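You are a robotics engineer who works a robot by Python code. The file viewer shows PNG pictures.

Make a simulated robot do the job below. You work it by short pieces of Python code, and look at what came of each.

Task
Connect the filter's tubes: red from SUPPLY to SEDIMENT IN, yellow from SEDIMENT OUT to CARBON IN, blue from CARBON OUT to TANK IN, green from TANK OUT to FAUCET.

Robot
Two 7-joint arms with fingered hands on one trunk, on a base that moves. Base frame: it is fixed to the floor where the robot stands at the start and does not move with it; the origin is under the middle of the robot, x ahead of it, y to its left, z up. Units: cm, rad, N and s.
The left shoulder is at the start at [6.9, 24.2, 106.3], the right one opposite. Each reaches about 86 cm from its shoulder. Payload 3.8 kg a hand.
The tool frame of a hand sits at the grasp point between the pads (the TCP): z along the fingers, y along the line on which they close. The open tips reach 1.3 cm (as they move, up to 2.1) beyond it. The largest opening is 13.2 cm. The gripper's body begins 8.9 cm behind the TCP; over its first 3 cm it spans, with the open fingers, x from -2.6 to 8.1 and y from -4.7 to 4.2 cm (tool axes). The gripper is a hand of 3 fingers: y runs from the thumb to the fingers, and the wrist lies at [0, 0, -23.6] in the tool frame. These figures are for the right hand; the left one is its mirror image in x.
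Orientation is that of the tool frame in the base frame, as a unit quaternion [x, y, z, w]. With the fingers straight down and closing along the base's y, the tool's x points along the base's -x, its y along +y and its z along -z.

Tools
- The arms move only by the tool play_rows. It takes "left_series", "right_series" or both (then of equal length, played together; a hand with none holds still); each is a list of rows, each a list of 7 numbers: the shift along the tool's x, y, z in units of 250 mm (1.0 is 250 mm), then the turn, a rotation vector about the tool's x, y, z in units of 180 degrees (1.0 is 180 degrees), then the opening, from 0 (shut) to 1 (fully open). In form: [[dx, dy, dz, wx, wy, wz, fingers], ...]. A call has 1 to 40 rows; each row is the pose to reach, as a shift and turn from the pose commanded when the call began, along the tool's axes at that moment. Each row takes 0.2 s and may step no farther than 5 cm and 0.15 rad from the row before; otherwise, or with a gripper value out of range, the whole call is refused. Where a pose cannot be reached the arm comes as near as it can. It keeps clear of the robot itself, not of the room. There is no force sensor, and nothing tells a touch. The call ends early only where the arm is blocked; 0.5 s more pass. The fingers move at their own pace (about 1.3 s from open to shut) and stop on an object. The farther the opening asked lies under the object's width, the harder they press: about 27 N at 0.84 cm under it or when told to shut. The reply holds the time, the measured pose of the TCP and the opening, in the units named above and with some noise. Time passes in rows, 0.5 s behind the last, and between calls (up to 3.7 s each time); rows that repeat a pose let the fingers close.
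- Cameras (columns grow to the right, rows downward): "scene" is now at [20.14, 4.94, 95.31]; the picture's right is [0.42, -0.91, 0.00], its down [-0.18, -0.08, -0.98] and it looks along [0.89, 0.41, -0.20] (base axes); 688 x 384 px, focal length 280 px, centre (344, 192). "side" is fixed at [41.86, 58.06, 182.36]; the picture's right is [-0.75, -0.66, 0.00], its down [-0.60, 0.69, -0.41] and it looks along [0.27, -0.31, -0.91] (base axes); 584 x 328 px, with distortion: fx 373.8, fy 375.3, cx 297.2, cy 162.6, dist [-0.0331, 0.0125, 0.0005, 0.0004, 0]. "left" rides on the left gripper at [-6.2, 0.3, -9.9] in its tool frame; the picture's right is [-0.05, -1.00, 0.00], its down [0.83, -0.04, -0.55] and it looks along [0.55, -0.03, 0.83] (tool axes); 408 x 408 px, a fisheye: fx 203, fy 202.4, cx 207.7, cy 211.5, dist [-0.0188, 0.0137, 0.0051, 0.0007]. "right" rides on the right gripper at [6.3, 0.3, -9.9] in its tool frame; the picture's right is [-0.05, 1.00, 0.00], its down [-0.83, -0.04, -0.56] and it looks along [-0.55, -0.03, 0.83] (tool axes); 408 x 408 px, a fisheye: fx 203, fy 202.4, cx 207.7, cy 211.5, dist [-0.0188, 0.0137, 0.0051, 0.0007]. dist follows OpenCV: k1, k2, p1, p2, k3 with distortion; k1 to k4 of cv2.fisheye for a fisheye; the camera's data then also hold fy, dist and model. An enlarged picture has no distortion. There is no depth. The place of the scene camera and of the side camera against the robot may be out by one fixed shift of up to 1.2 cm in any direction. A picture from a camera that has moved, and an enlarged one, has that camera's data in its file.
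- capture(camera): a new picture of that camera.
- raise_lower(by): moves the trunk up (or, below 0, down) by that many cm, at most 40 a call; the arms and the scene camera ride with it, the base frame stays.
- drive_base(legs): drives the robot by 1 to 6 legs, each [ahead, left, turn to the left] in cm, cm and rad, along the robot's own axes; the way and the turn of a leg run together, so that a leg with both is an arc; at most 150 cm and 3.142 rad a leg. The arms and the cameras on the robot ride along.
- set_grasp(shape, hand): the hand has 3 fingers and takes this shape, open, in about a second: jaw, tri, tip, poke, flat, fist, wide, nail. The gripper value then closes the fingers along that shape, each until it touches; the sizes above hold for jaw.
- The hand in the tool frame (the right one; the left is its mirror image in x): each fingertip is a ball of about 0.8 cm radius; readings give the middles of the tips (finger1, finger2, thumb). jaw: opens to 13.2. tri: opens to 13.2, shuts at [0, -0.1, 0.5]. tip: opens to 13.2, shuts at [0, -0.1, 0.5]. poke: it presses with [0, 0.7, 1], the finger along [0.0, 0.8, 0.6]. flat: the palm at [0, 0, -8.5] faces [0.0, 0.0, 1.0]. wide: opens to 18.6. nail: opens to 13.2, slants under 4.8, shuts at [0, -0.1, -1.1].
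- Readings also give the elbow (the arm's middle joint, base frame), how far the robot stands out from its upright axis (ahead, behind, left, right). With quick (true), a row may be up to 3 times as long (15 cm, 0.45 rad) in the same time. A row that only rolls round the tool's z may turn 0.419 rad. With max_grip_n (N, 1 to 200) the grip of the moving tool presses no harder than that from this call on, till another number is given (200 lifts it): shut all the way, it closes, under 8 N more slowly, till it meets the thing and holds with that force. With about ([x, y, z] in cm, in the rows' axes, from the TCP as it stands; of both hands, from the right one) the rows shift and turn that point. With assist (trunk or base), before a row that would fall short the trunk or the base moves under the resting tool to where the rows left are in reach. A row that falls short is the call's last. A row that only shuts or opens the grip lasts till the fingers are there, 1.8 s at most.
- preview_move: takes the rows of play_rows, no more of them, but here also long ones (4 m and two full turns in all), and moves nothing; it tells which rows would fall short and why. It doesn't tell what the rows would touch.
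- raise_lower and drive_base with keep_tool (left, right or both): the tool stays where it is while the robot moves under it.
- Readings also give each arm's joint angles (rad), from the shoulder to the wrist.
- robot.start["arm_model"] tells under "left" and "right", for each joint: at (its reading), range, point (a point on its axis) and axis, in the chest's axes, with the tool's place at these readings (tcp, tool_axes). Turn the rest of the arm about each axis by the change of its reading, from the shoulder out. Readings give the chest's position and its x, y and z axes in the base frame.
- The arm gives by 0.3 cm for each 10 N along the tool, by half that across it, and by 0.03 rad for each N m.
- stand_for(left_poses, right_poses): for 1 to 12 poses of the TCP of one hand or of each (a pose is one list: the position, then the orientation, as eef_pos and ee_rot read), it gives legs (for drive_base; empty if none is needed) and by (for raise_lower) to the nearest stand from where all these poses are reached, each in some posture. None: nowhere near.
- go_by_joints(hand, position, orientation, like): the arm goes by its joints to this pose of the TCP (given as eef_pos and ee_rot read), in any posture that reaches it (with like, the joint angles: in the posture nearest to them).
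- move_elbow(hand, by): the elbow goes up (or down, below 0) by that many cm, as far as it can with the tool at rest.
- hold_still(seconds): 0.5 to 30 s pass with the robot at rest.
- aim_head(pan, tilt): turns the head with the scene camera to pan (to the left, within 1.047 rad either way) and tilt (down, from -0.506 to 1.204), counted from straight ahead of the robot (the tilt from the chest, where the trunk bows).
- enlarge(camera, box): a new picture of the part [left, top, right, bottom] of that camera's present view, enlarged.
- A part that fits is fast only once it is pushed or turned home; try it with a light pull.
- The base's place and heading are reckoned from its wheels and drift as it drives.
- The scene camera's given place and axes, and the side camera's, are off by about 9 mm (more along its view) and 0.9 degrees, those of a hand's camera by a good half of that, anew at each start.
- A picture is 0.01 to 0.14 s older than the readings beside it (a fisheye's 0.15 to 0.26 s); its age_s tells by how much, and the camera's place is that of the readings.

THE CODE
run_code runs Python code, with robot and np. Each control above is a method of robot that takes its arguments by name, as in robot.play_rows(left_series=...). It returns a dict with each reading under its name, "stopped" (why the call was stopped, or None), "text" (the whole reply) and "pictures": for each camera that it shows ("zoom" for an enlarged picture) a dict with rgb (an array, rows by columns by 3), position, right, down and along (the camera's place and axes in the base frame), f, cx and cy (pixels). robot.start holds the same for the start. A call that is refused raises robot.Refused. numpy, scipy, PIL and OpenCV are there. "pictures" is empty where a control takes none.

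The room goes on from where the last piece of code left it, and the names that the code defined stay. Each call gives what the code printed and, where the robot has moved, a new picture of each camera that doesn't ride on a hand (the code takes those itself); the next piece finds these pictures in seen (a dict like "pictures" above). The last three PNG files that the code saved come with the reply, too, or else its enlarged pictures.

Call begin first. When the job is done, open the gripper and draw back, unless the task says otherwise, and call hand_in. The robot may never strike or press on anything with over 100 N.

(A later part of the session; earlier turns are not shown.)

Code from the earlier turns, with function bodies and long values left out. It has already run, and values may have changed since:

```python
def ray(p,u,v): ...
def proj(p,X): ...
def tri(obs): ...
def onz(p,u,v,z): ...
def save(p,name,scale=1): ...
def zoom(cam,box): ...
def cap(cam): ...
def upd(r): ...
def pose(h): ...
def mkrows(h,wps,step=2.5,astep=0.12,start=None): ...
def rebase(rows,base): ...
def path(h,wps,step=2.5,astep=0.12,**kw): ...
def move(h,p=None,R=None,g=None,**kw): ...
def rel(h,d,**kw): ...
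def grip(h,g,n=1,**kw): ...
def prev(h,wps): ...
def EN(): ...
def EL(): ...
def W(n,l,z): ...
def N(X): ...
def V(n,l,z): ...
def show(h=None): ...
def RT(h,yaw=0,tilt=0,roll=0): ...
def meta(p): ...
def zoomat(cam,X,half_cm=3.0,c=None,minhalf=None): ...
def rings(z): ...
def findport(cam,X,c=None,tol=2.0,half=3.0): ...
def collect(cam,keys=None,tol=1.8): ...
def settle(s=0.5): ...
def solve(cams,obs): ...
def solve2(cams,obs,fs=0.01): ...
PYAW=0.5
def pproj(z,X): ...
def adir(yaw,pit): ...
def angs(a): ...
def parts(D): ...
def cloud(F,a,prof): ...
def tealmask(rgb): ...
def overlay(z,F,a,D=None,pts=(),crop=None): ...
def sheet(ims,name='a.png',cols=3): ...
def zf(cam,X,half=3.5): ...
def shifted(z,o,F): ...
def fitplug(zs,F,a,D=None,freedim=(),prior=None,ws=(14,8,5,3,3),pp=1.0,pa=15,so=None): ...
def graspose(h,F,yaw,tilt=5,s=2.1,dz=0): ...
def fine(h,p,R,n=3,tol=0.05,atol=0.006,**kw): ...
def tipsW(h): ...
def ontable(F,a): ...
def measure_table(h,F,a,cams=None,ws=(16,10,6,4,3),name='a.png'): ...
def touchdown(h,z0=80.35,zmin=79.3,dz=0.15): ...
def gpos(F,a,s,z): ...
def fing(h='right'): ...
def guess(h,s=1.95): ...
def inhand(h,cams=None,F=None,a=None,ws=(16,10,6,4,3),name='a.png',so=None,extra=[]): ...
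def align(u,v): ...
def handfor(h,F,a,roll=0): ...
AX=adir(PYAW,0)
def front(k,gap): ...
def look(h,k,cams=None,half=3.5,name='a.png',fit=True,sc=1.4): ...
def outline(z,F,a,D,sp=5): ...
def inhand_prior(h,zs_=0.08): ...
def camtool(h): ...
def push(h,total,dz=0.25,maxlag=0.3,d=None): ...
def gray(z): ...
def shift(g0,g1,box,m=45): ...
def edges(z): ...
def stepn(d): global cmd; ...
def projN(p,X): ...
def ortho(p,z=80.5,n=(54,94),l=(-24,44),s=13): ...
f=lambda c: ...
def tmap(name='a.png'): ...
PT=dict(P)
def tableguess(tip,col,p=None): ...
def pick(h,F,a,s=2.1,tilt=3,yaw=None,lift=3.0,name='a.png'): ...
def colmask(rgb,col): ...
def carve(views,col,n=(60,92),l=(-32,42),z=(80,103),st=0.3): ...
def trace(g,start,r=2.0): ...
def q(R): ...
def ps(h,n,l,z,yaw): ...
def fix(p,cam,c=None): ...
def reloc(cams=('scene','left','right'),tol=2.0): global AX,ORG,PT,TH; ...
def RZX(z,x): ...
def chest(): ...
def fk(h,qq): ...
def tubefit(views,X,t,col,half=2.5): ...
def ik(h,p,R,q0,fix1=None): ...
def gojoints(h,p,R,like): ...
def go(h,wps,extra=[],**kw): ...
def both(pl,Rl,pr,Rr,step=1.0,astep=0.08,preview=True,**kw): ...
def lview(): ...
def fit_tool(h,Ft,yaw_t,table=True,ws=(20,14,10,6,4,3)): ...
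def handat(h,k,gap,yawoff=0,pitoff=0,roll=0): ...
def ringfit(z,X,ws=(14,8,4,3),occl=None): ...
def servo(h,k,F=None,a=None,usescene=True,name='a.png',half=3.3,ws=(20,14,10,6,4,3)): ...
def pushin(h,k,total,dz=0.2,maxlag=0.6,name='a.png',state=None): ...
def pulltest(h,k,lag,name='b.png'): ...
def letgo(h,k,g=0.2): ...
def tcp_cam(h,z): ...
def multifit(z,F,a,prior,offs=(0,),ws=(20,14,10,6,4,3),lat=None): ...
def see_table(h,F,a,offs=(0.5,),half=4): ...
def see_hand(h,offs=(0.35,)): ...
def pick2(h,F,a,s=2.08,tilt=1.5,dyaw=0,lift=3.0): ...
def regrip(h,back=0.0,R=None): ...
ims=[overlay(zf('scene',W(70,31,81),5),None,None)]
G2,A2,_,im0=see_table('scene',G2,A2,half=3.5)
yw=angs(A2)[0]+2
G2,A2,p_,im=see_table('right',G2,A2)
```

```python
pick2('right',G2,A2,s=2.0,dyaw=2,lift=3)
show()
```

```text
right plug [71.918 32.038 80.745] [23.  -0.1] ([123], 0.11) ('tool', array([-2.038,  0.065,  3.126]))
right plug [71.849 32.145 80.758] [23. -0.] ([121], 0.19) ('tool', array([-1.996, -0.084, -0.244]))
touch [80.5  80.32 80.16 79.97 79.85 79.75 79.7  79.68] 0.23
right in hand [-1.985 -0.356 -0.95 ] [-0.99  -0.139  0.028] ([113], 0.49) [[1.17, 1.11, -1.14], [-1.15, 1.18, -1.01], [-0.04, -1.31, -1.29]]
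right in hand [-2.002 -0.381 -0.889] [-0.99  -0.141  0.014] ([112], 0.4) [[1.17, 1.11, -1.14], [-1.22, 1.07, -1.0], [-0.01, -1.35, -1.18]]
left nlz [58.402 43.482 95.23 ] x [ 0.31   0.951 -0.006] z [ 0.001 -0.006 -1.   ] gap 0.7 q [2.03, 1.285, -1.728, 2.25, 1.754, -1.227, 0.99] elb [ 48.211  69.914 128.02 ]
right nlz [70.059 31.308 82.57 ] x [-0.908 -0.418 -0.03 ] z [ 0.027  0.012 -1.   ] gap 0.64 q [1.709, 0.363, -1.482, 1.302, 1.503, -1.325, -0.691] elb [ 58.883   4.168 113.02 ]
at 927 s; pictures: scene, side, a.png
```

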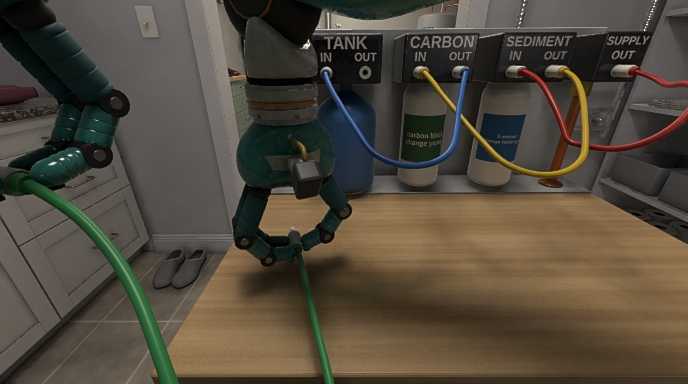

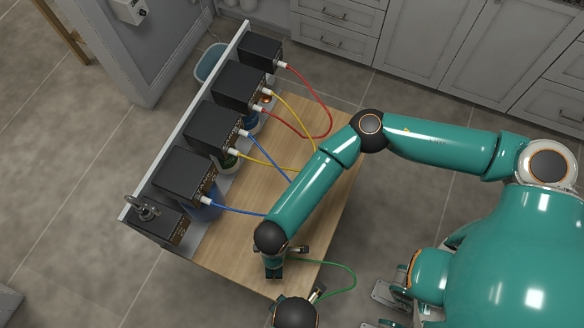

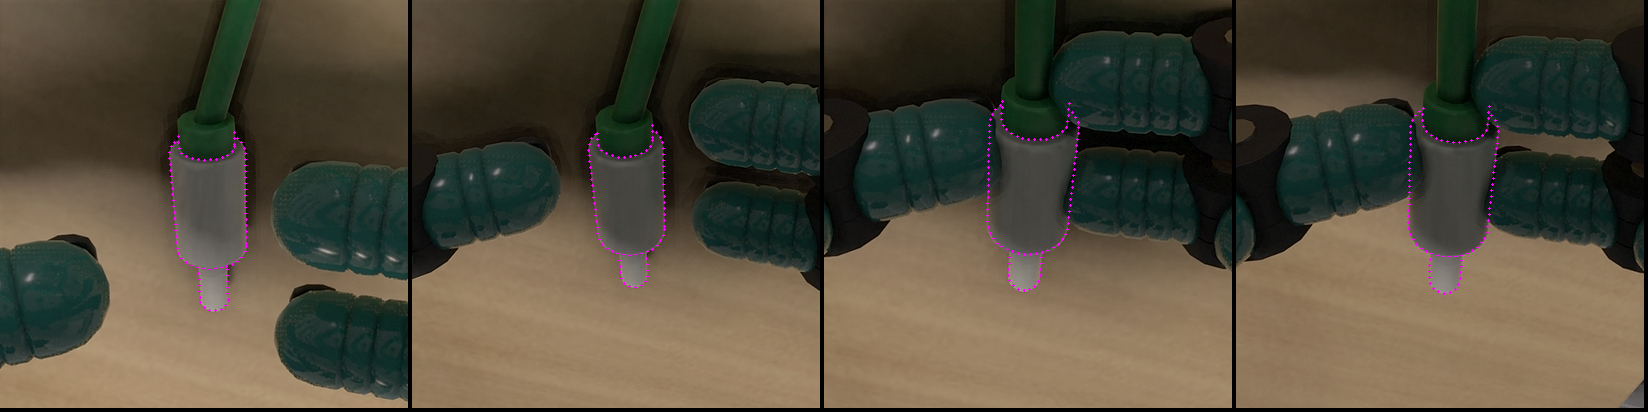

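```python
both(W(62,48,101),RT('left',40,0),W(68,31.5,97),RT('right',18,1),step=0.9)
both(W(68,47,105),RT('left',12,0),W(69,27,106),RT('right',0,0),step=0.9);settle(0.5)
r=upd(robot.drive_base(legs=[[5,0,0]]));print(r['stopped']);settle(1.5)
robot.aim_head(pan=0,tilt=0.4);settle(0.5)
reloc();show()
sheet([see_hand('left'),see_hand('right'),cap('left')['rgb'],cap('right')['rgb']],'a.png',cols=4)
```

```text
None
[('scene', 'F'), ('scene', 'To'), ('right', 'To')]
shift [ 0.287 -0.038  0.004] res [0.04 0.01 0.05]
left nlz [ 72.758  47.416 105.1  ] x [0.978 0.208 0.   ] z [ 0.  0. -1.] gap 0.7 q [2.033, 1.262, -1.552, 1.806, 1.929, -1.51, -0.426] elb [ 52.998  69.831 129.53 ]
right nlz [ 73.76   27.193 105.96 ] x [-1.     0.003 -0.   ] z [ 0.     0.002 -1.   ] gap 0.63 q [1.983, 0.593, -1.257, 1.426, 1.794, -1.677, -0.286] elb [ 62.677  -0.157 126.07 ]
left in hand [ 2.35  -0.276 -0.992] [ 0.988 -0.126 -0.091] ([106], 0.11) [[-1.2, 1.05, -1.13], [1.21, 1.08, -1.12], [0.04, -1.4, -1.14]]
right in hand [-1.937 -0.383 -0.982] [-0.989 -0.148  0.012] ([108], 0.3) [[1.25, 1.09, -0.96], [-1.22, 1.07, -1.0], [-0.01, -1.35, -1.18]]
at 939 s; pictures: scene, side, a.png
```

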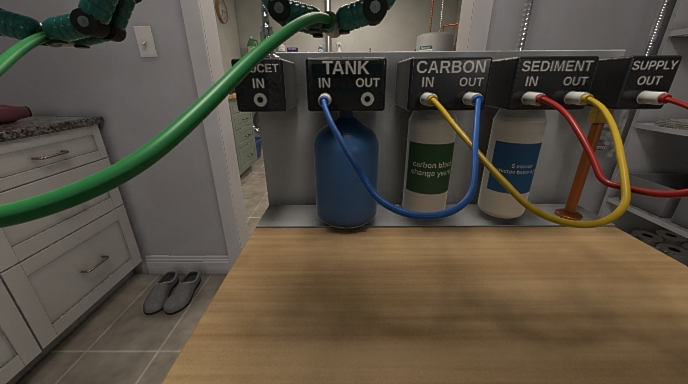

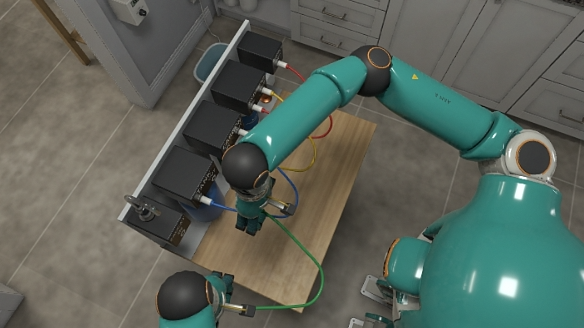

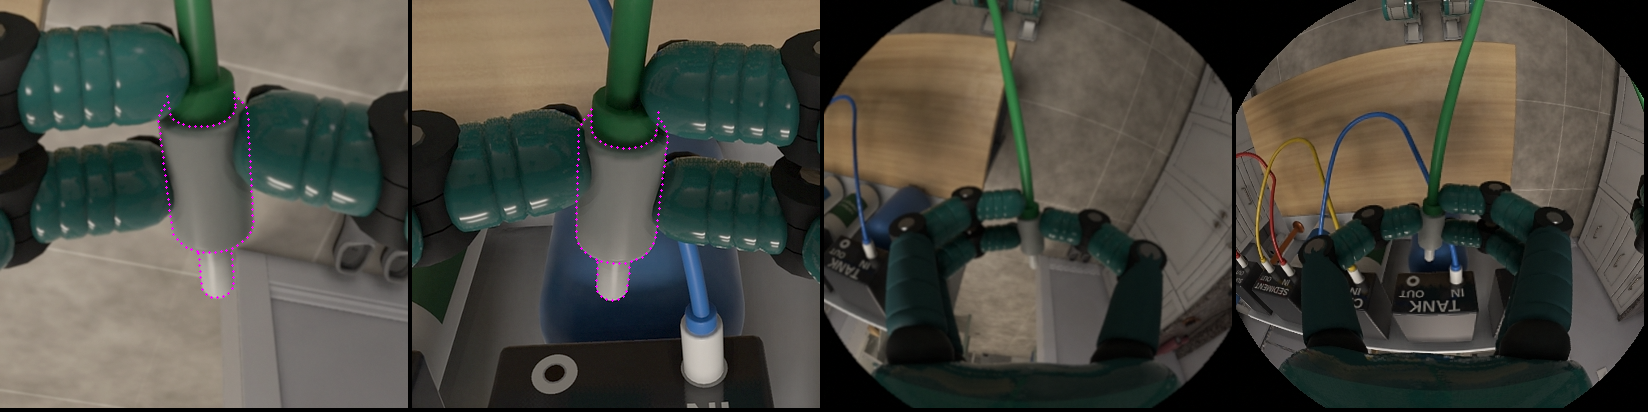

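```python
pr,Rr=handat('right','To',4.0,roll=20)
print(N(pr))
both(W(76,43,105),RT('left',8,0),pr+V(0,0,4),Rr,step=1.0);settle(0.5)
both(W(77,42,103),RT('left',8,0),pr+V(0,0,0.5),Rr,step=0.8);settle(0.5)
sheet([see_hand('left'),see_hand('right'),cap('right')['rgb']],'b.png')
pr,Rr=handat('right','To',1.5,roll=20)
go('right',[(pr,Rr)],step=0.7);settle(1.0)
off,a=servo('right','To')
```

```text
[80.962 23.274 99.634]
left in hand [ 2.389 -0.295 -1.007] [ 0.986 -0.132 -0.097] ([103], 0.18) [[-1.2, 1.05, -1.13], [1.21, 1.08, -1.12], [0.04, -1.4, -1.14]]
right in hand [-1.959 -0.391 -0.971] [-0.988 -0.152  0.009] ([106], 0.33) [[1.25, 1.09, -0.96], [-1.22, 1.07, -1.0], [-0.01, -1.35, -1.18]]
fit ([117], 0.25, [-0.0, -0.0]) tool F [-1.83  -0.356 -1.02 ] a [-0.988 -0.152  0.011] | ring shift [ 0.04  0.14 -0.12] 41 | tip-port [-1.66 -0.15  0.38] yaw,pitch [ 0.6 -0. ]
at 946 s; pictures: scene, side, b.png, a.png
```

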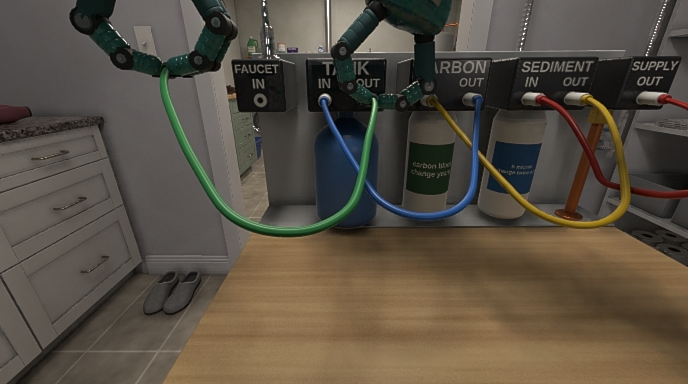

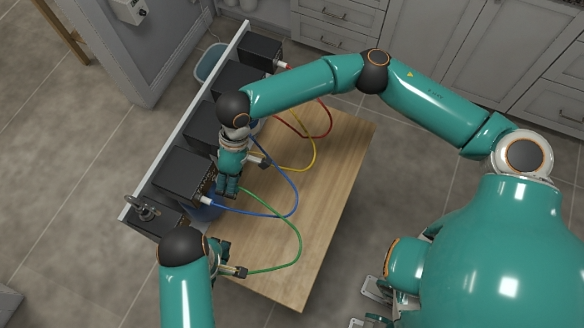

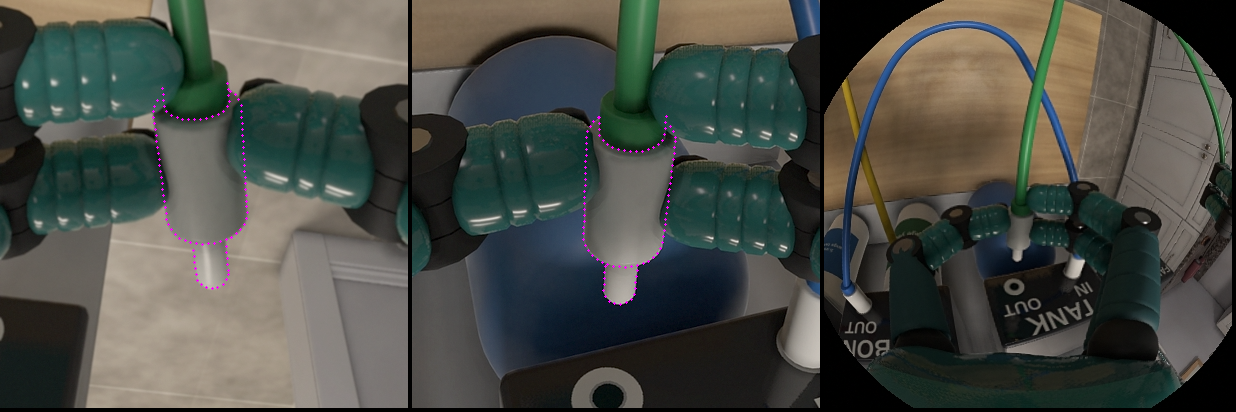

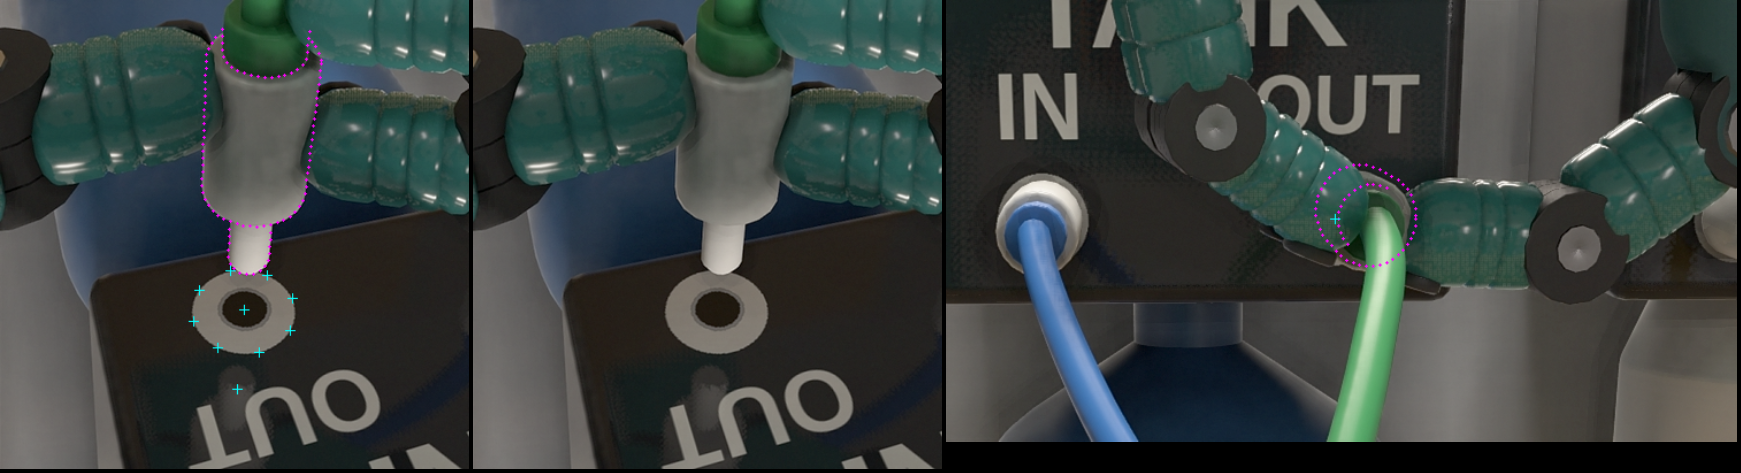

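```python
rel('right',-off-0.5*AX+V(0,0,0.05),step=0.5);settle(1.0)
off,a=servo('right','To',half=2.4)
```

```text
fit ([150], 0.3, [0.0, -0.0]) tool F [-1.692 -0.355 -0.967] a [-0.988 -0.151  0.012] | ring shift [ 0.    0.19 -0.25] 39 | tip-port [-0.59 -0.02  0.11] yaw,pitch [ 0.6 -0.2]
at 947 s; pictures: scene, side, a.png
```

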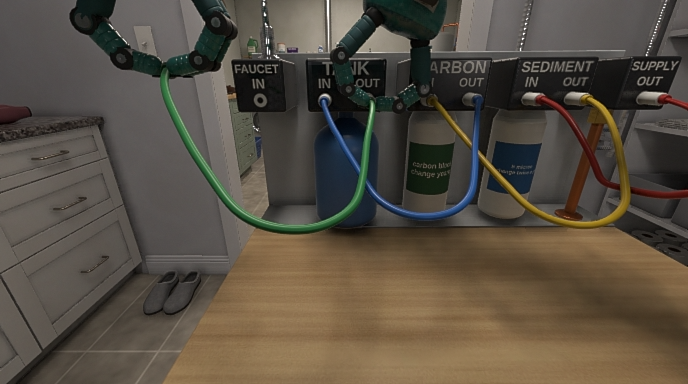

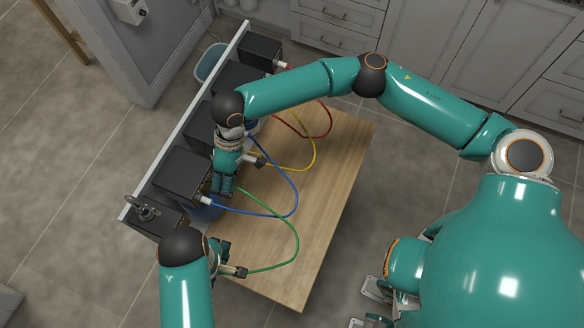

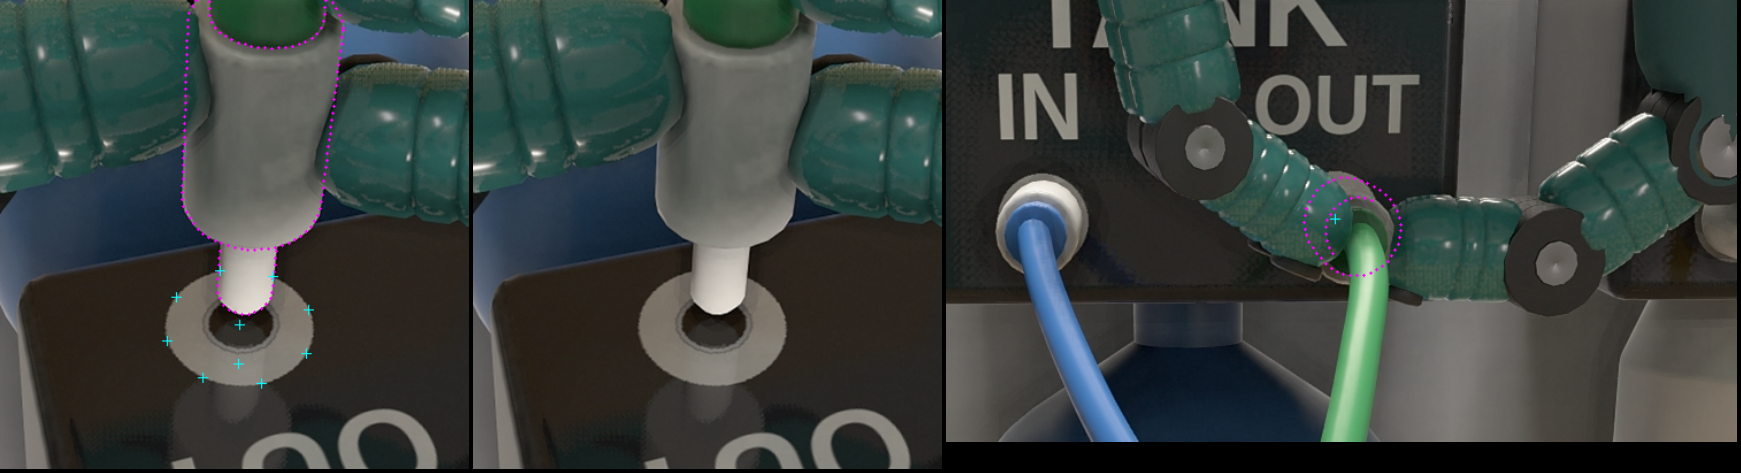

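```python
rel('right',V(0.1,0,-0.03));settle(0.5)
lag=pushin('right','To',2.6,maxlag=0.64)
```

```text
cmd 0.20 moved [ 0.18  0.18 -0.12] lag 0.02 0.63
cmd 0.40 moved [ 0.31  0.08 -0.15] lag 0.09 0.63
cmd 0.60 moved [0.53 0.2  0.02] lag 0.07 0.63
cmd 0.80 moved [ 0.58  0.24 -0.17] lag 0.21 0.66
cmd 1.00 moved [ 0.77  0.01 -0.1 ] lag 0.23 0.65
cmd 1.20 moved [ 1.    0.18 -0.17] lag 0.19 0.65
cmd 1.40 moved [ 1.1   0.21 -0.11] lag 0.30 0.65
cmd 1.60 moved [ 1.26  0.2  -0.06] lag 0.33 0.6
cmd 1.80 moved [ 1.25  0.12 -0.02] lag 0.55 0.6
cmd 2.00 moved [ 1.43  0.15 -0.13] lag 0.57 0.6
cmd 2.20 moved [1.74 0.16 0.02] lag 0.46 0.6
cmd 2.40 moved [1.75 0.13 0.05] lag 0.65 0.6
at 955 s; pictures: scene, side, a.png
```

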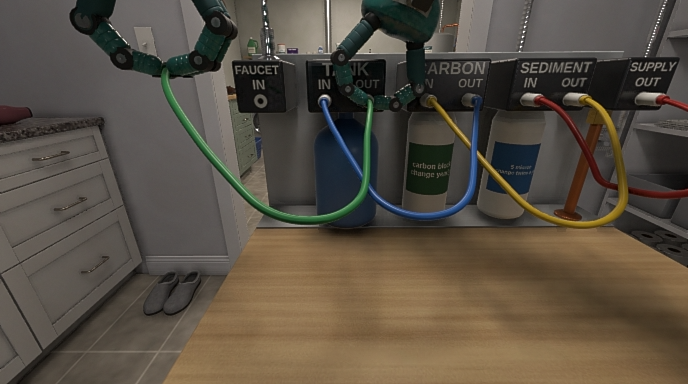

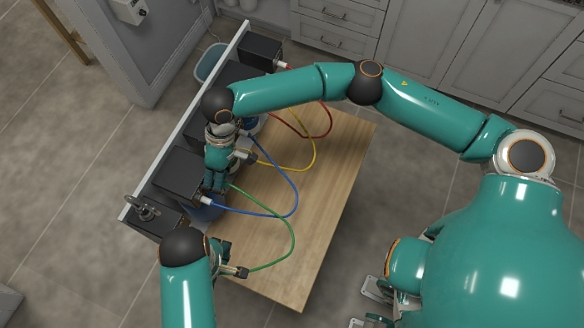

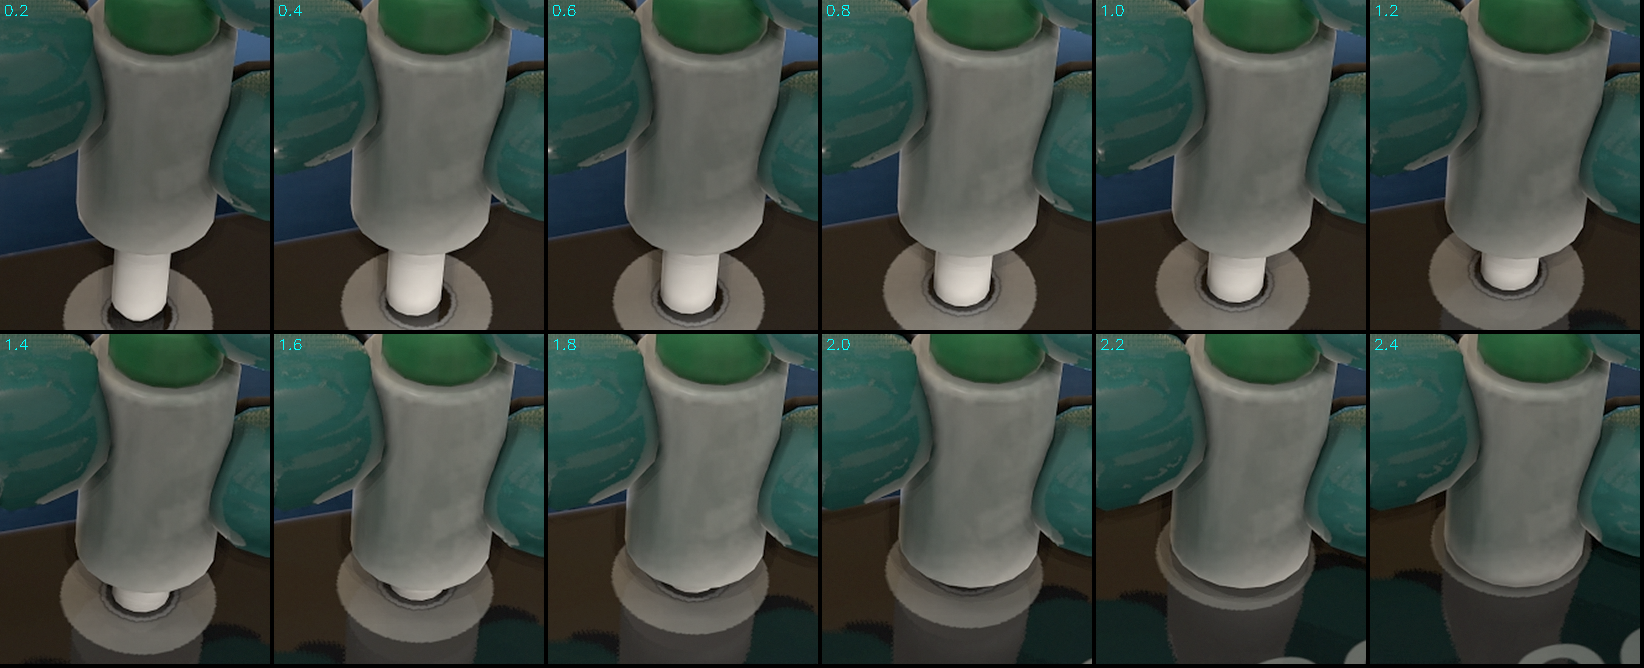

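```python
settle(0.5);im0=overlay(zf('right',PT['To']-1.0*AX,2.0),None,None)[30:390,40:370]
ims=pulltest('right','To',lag)
sheet([im0]+ims,'b.png',cols=4)
```

```text
pull 0.17 moved 0.05
pull 0.34 moved 0.10
pull 0.51 moved 0.41
at 960 s; pictures: scene, side, b.png
```

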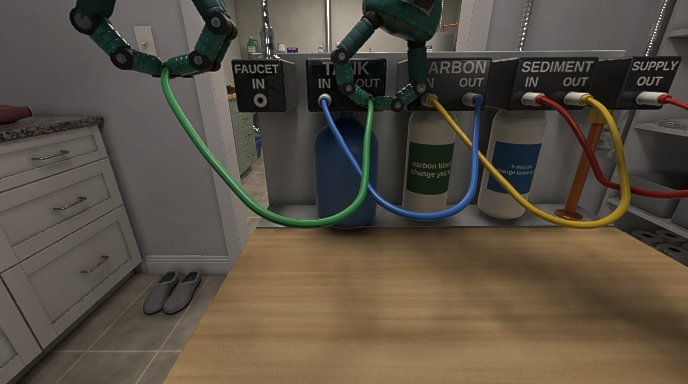

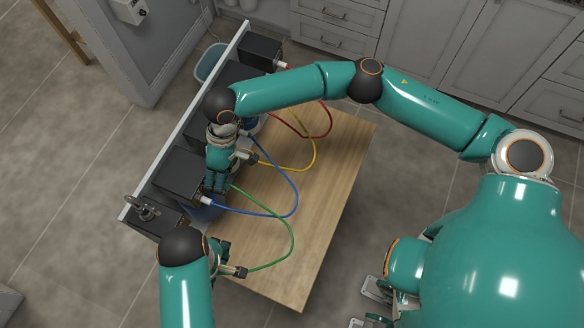

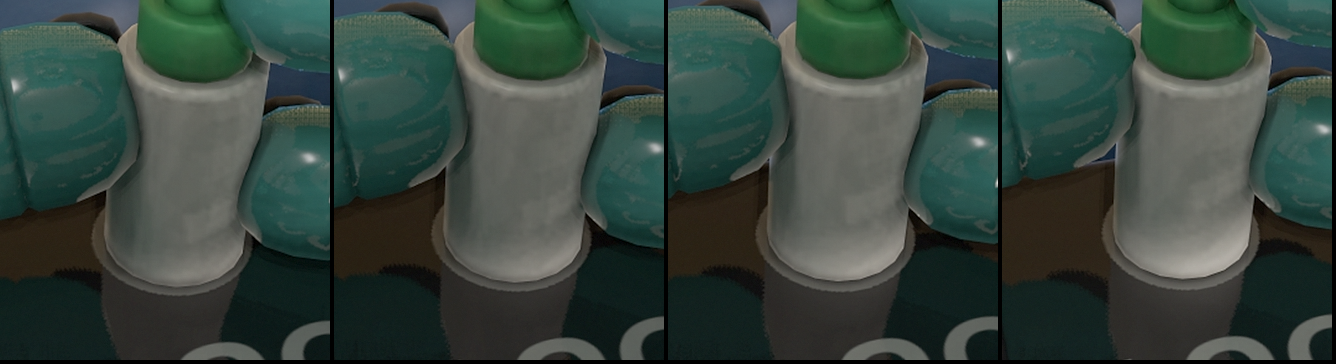

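```python
ims=letgo('right','To',0.17)
ims.append(overlay(zf('right',PT['To']-1*AX,1.8),None,None))
go('right',[(W(74,8,110),RT('right',5,0))],step=2.0)
ims.append(see_hand('left'));sheet(ims,'b.png')
robot.aim_head(pan=0.1,tilt=0.0);settle(0.5)
c1=zf('scene',W(89,37,110),13);c2=zf('side',W(89,37,110),13)
sheet([overlay(c1,None,None),overlay(c2,None,None)],'a.png',cols=2)
```

```text
left in hand [ 2.378 -0.359 -1.006] [ 0.986 -0.135 -0.097] ([105], 0.16) [[-1.2, 1.05, -1.13], [1.21, 1.08, -1.12], [0.04, -1.4, -1.14]]
at 969 s; pictures: scene, side, b.png, a.png
```

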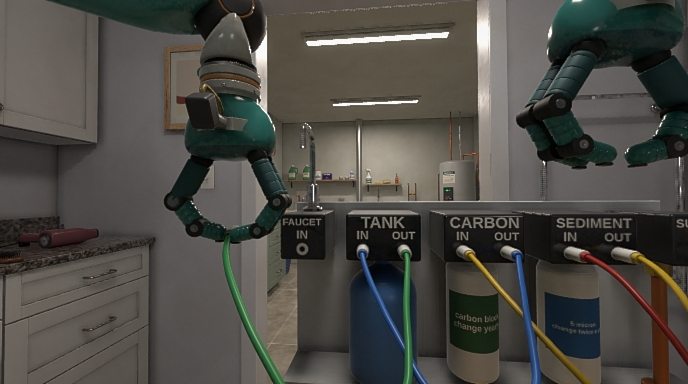

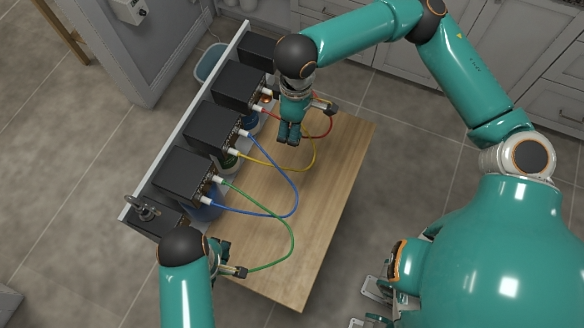

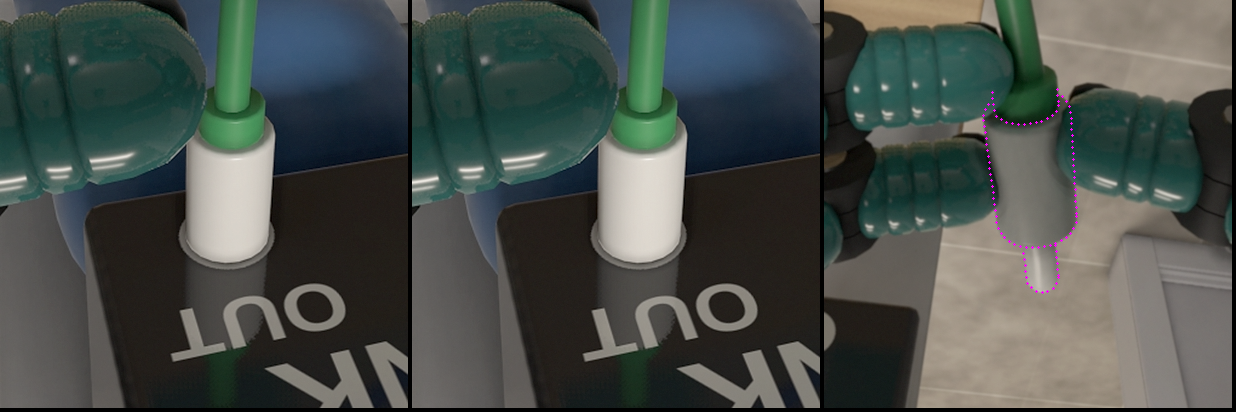

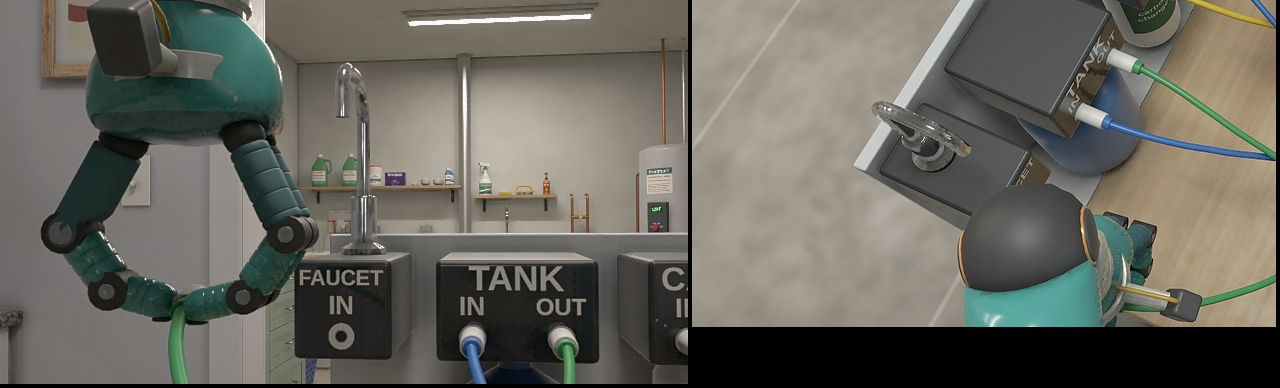

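```python
def tri(obs):
    A=np.zeros((3,3));b=np.zeros(3)
    for pic,u,v in obs:
        o,d=ray(pic,u,v);M=np.eye(3)-np.outer(d,d);A+=M;b+=M@o
    X=np.linalg.solve(A,b)
    return X,[float(np.linalg.norm(np.cross(X-ray(p,u,v)[0],ray(p,u,v)[1]))) for p,u,v in obs]
for o in [((341,113),(275,150)),((346,66),(222,118)),((364,248),(240,152))]:
    X,e=tri([(c1,*o[0]),(c2,*o[1])]);print(np.round(N(X),1),np.round(e,2))
pl,Rl=handat('left','F',-1.5);print(N(pl),N(pl+Rl.apply([0,0,-23.6])),N(pl+Rl.apply([0,0,-14])))
```

```text
[ 88.6  37.3 115.3] [0.05 0.05]
[ 91.2  37.4 119.2] [0.12 0.12]
[ 95.4  37.4 106. ] [0.21 0.21]
[85.801 37.087 99.779] [ 88.099  36.951 123.267] [ 87.164  37.007 113.713]
at 969 s; pictures: none, as the robot has not moved
```

```python
pl,Rl=handat('left','F',-1.5,roll=-30);print(N(pl),N(pl+Rl.apply([0,0,-23.6])),N(pl+Rl.apply([0,0,-14])))
pe,Re=pl,Rl
pl,Rl=handat('left','F',4.0,roll=-30)
go('left',[(pl-3*AX+V(0,0,0.5),Rl),(pl,Rl)],extra=[(pe,Re)],step=0.7,astep=0.05);settle(0.5)
robot.aim_head(pan=0.1,tilt=0.1);settle(0.5)
show('left')
sheet([see_hand('left'),cap('left')['rgb'],overlay(zf('scene',W(86,38,108),13),None,None)],'b.png')
```

```text
[85.804 36.707 99.897] [ 88.     48.336 120.315] [ 87.107  43.605 112.01 ]
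left nlz [80.382 36.695 99.85 ] x [ 0.989 -0.148 -0.018] z [-0.089 -0.489 -0.868] gap 0.69 q [1.728, 1.025, -1.358, 1.386, 2.168, -1.274, -1.068] elb [ 58.543  66.134 121.05 ]
left in hand [ 2.323 -0.297 -1.076] [ 0.987 -0.143 -0.074] ([113], 0.54) [[-1.2, 1.05, -1.13], [1.21, 1.08, -1.12], [-0.01, -1.36, -1.22]]
at 975 s; pictures: scene, side, b.png
```

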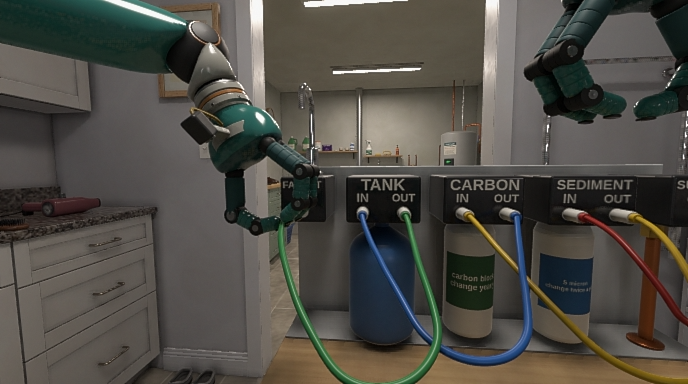

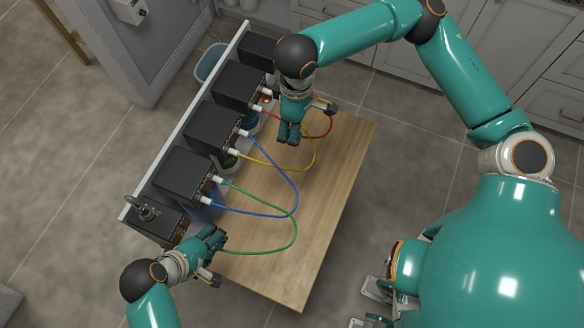

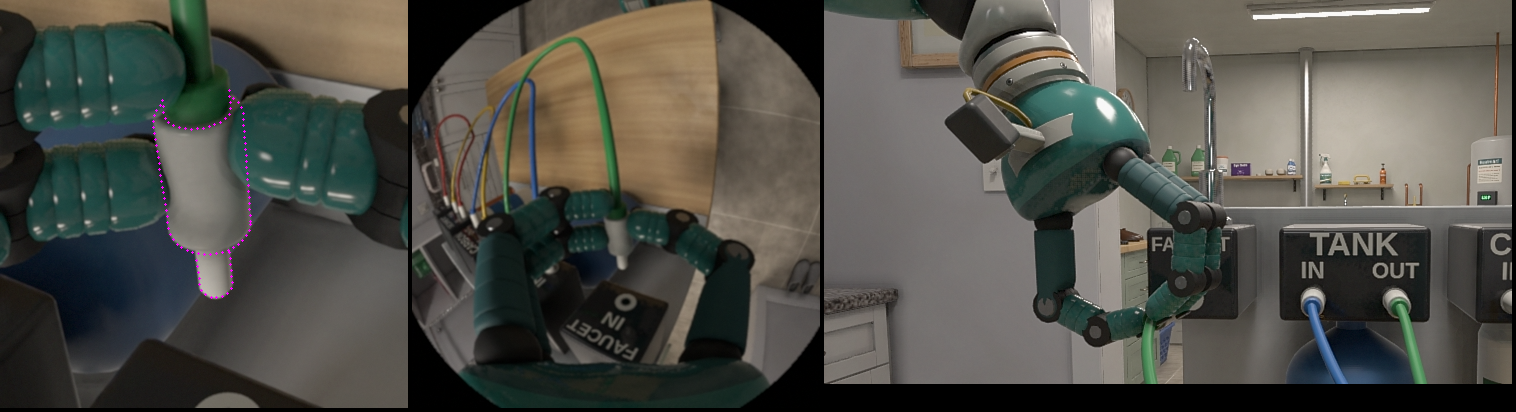

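```python
pl,Rl=handat('left','F',1.5,roll=-30)
go('left',[(pl,Rl)],step=0.7);settle(1.0)
off,a=servo('left','F')
```

```text
fit ([123], 0.6, [-0.0, -0.0]) tool F [ 1.968 -0.179 -1.02 ] a [ 0.987 -0.144 -0.073] | ring shift [-0.01 -0.   -0.01] 48 | tip-port [-1.77  0.04  0.17] yaw,pitch [ 0.2 -0.3]
at 977 s; pictures: scene, side, a.png
```

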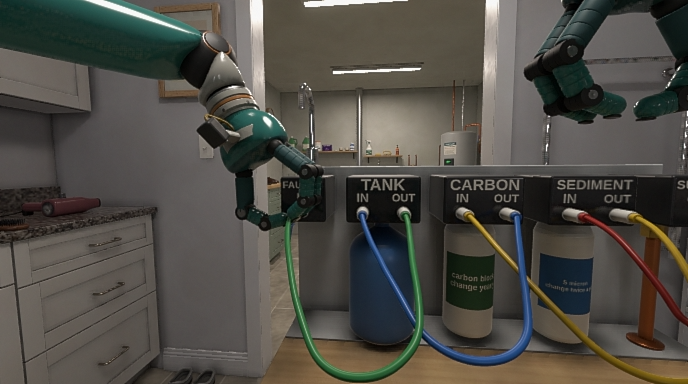

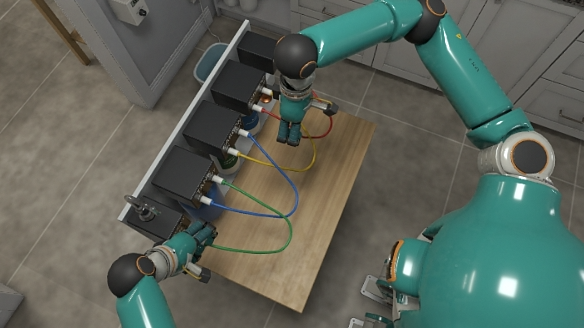

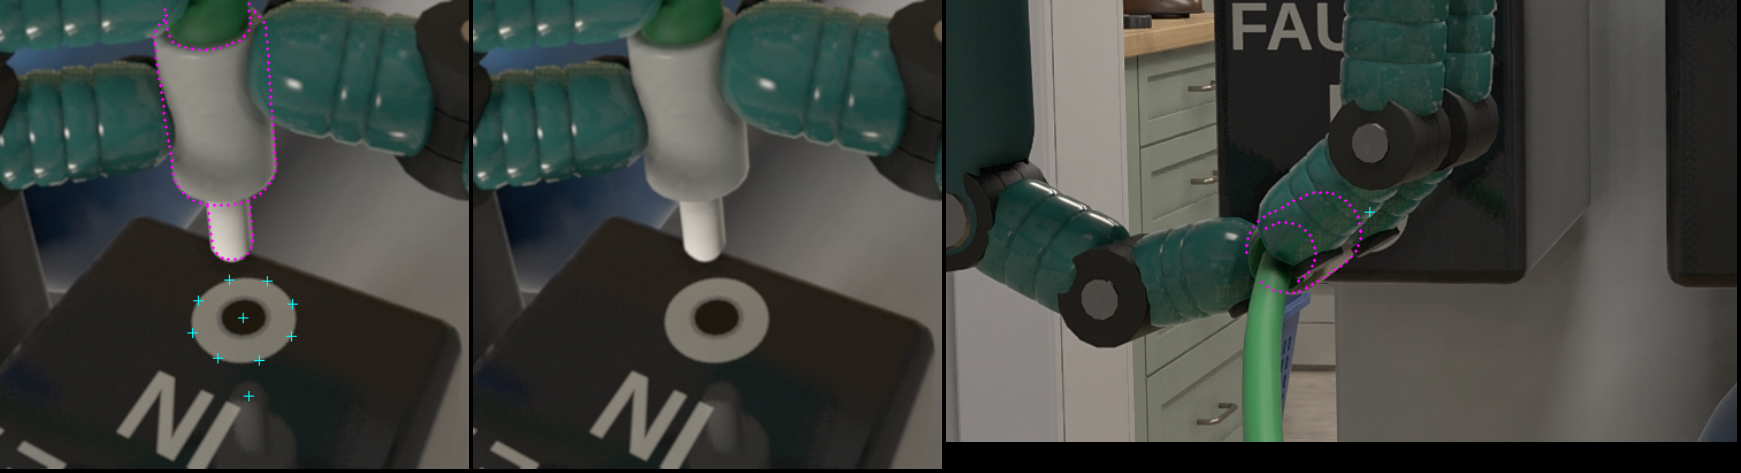

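```python
rel('left',-off-0.5*AX+V(0,0,0.03),step=0.5);settle(1.0)
off,a=servo('left','F',half=2.4)
```

```text
fit ([157], 0.65, [-0.0, -0.0]) tool F [ 2.096 -0.083 -1.022] a [ 0.987 -0.141 -0.073] | ring shift [ 0.11 -0.15 -0.01] 40 | tip-port [-0.46  0.04  0.01] yaw,pitch [ 0.1 -0.2]
at 979 s; pictures: scene, side, a.png
```

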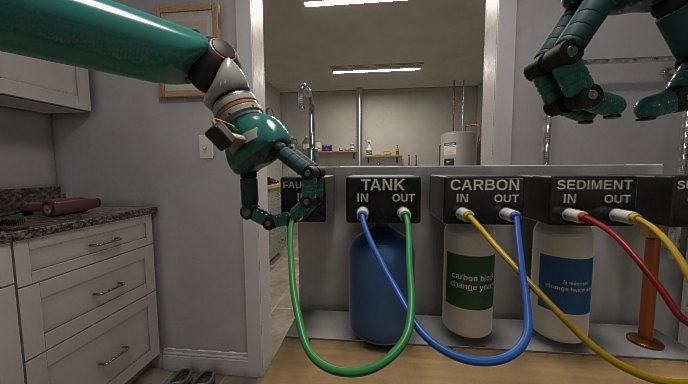

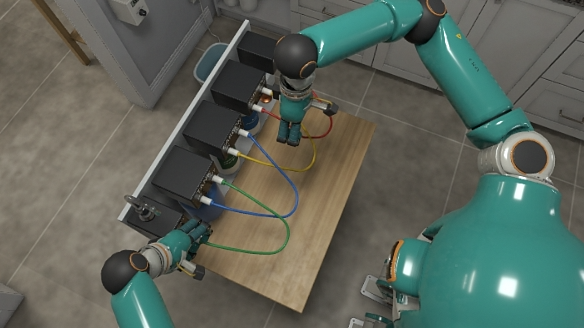

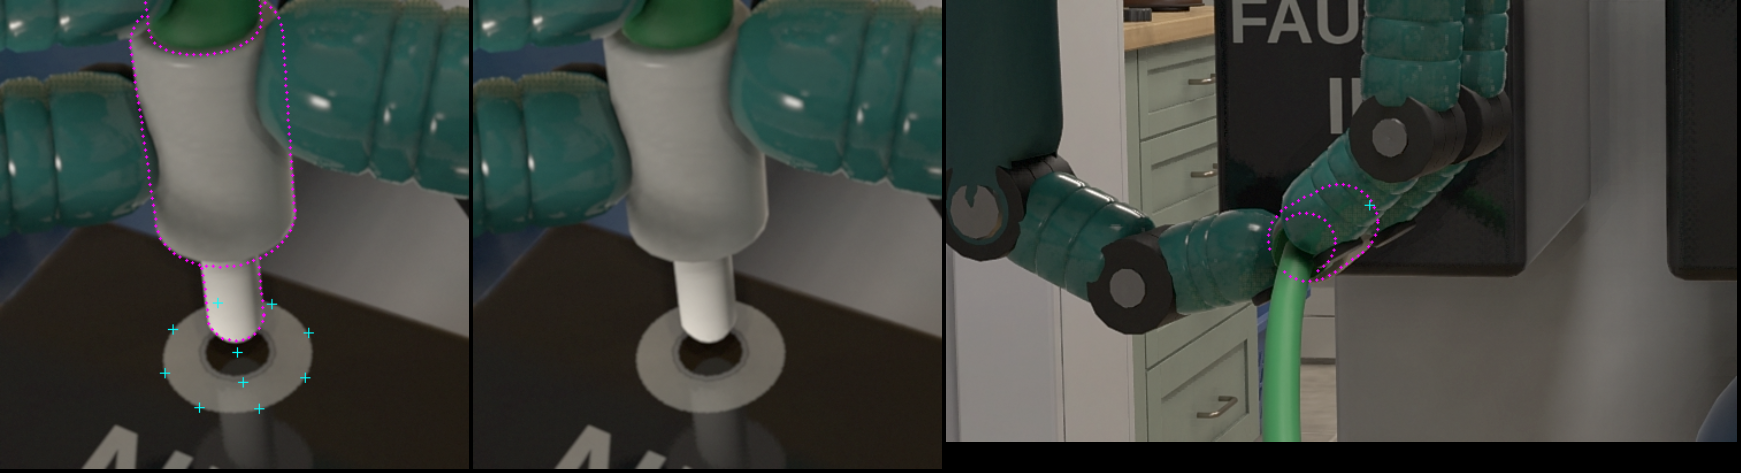

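```python
lag=pushin('left','F',2.2,maxlag=0.5)
```

```text
cmd 0.20 moved [ 0.28 -0.09  0.07] lag -0.07 0.69
cmd 0.40 moved [ 0.45 -0.06  0.03] lag -0.05 0.69
cmd 0.60 moved [ 0.57 -0.12 -0.09] lag 0.03 0.69
cmd 0.80 moved [ 0.73  0.01 -0.06] lag 0.07 0.69
cmd 1.00 moved [0.97 0.03 0.09] lag 0.03 0.68
cmd 1.20 moved [ 0.94 -0.05 -0.01] lag 0.26 0.62
cmd 1.40 moved [ 1.27 -0.02 -0.1 ] lag 0.13 0.62
cmd 1.60 moved [ 1.42 -0.12 -0.13] lag 0.18 0.62
cmd 1.80 moved [ 1.44 -0.12 -0.1 ] lag 0.36 0.61
cmd 2.00 moved [ 1.48 -0.08 -0.18] lag 0.52 0.62
at 984 s; pictures: scene, side, a.png
```

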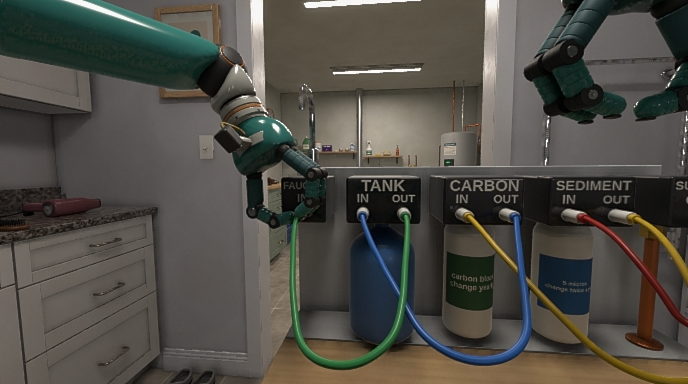

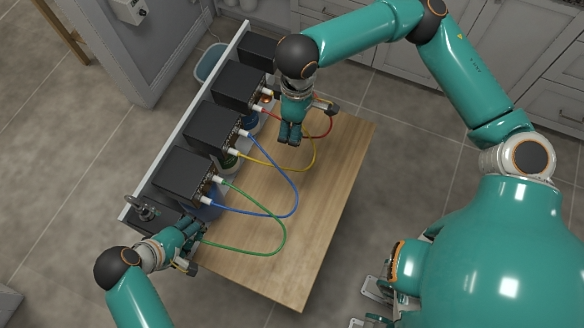

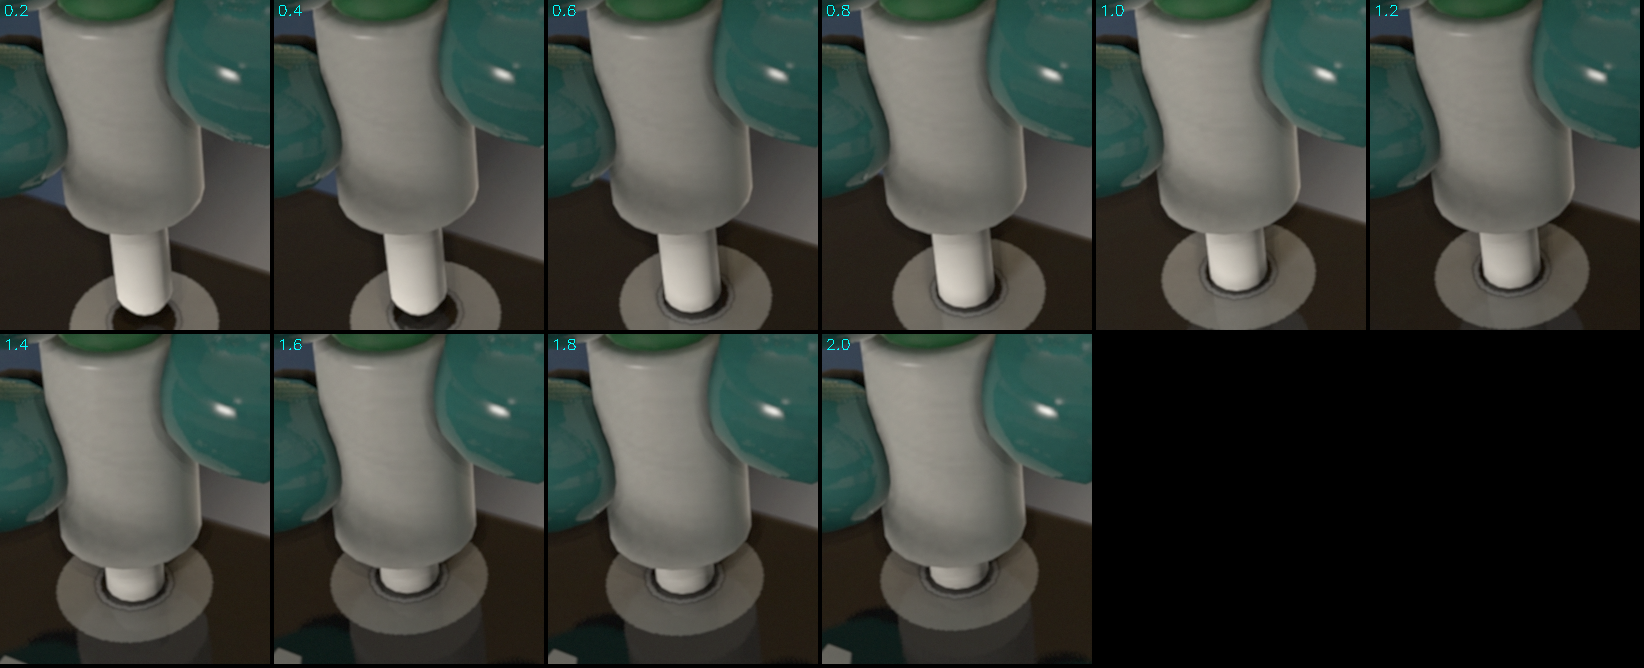

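```python
rel('left',-0.45*AX)
regrip('left',0.0,RT('left',PYAW-2,3,-30))
im=overlay(zf('left',PT['F']-1.5*AX,2.4),None,None);sheet([im],'b.png')
lag=pushin('left','F',1.5,dz=0.15,maxlag=0.64)
```

```text
[[-1.22, 0.9, -1.03], [1.24, 1.16, -1.07], [-0.02, -1.32, -1.26]] 0.67
cmd 0.15 moved [0.01 0.01 0.01] lag 0.14 0.66
cmd 0.30 moved [0.03 0.   0.01] lag 0.27 0.66
cmd 0.45 moved [0.05 0.   0.  ] lag 0.40 0.66
cmd 0.60 moved [-0.05 -0.02  0.18] lag 0.65 0.66
at 992 s; pictures: scene, side, b.png, a.png
```

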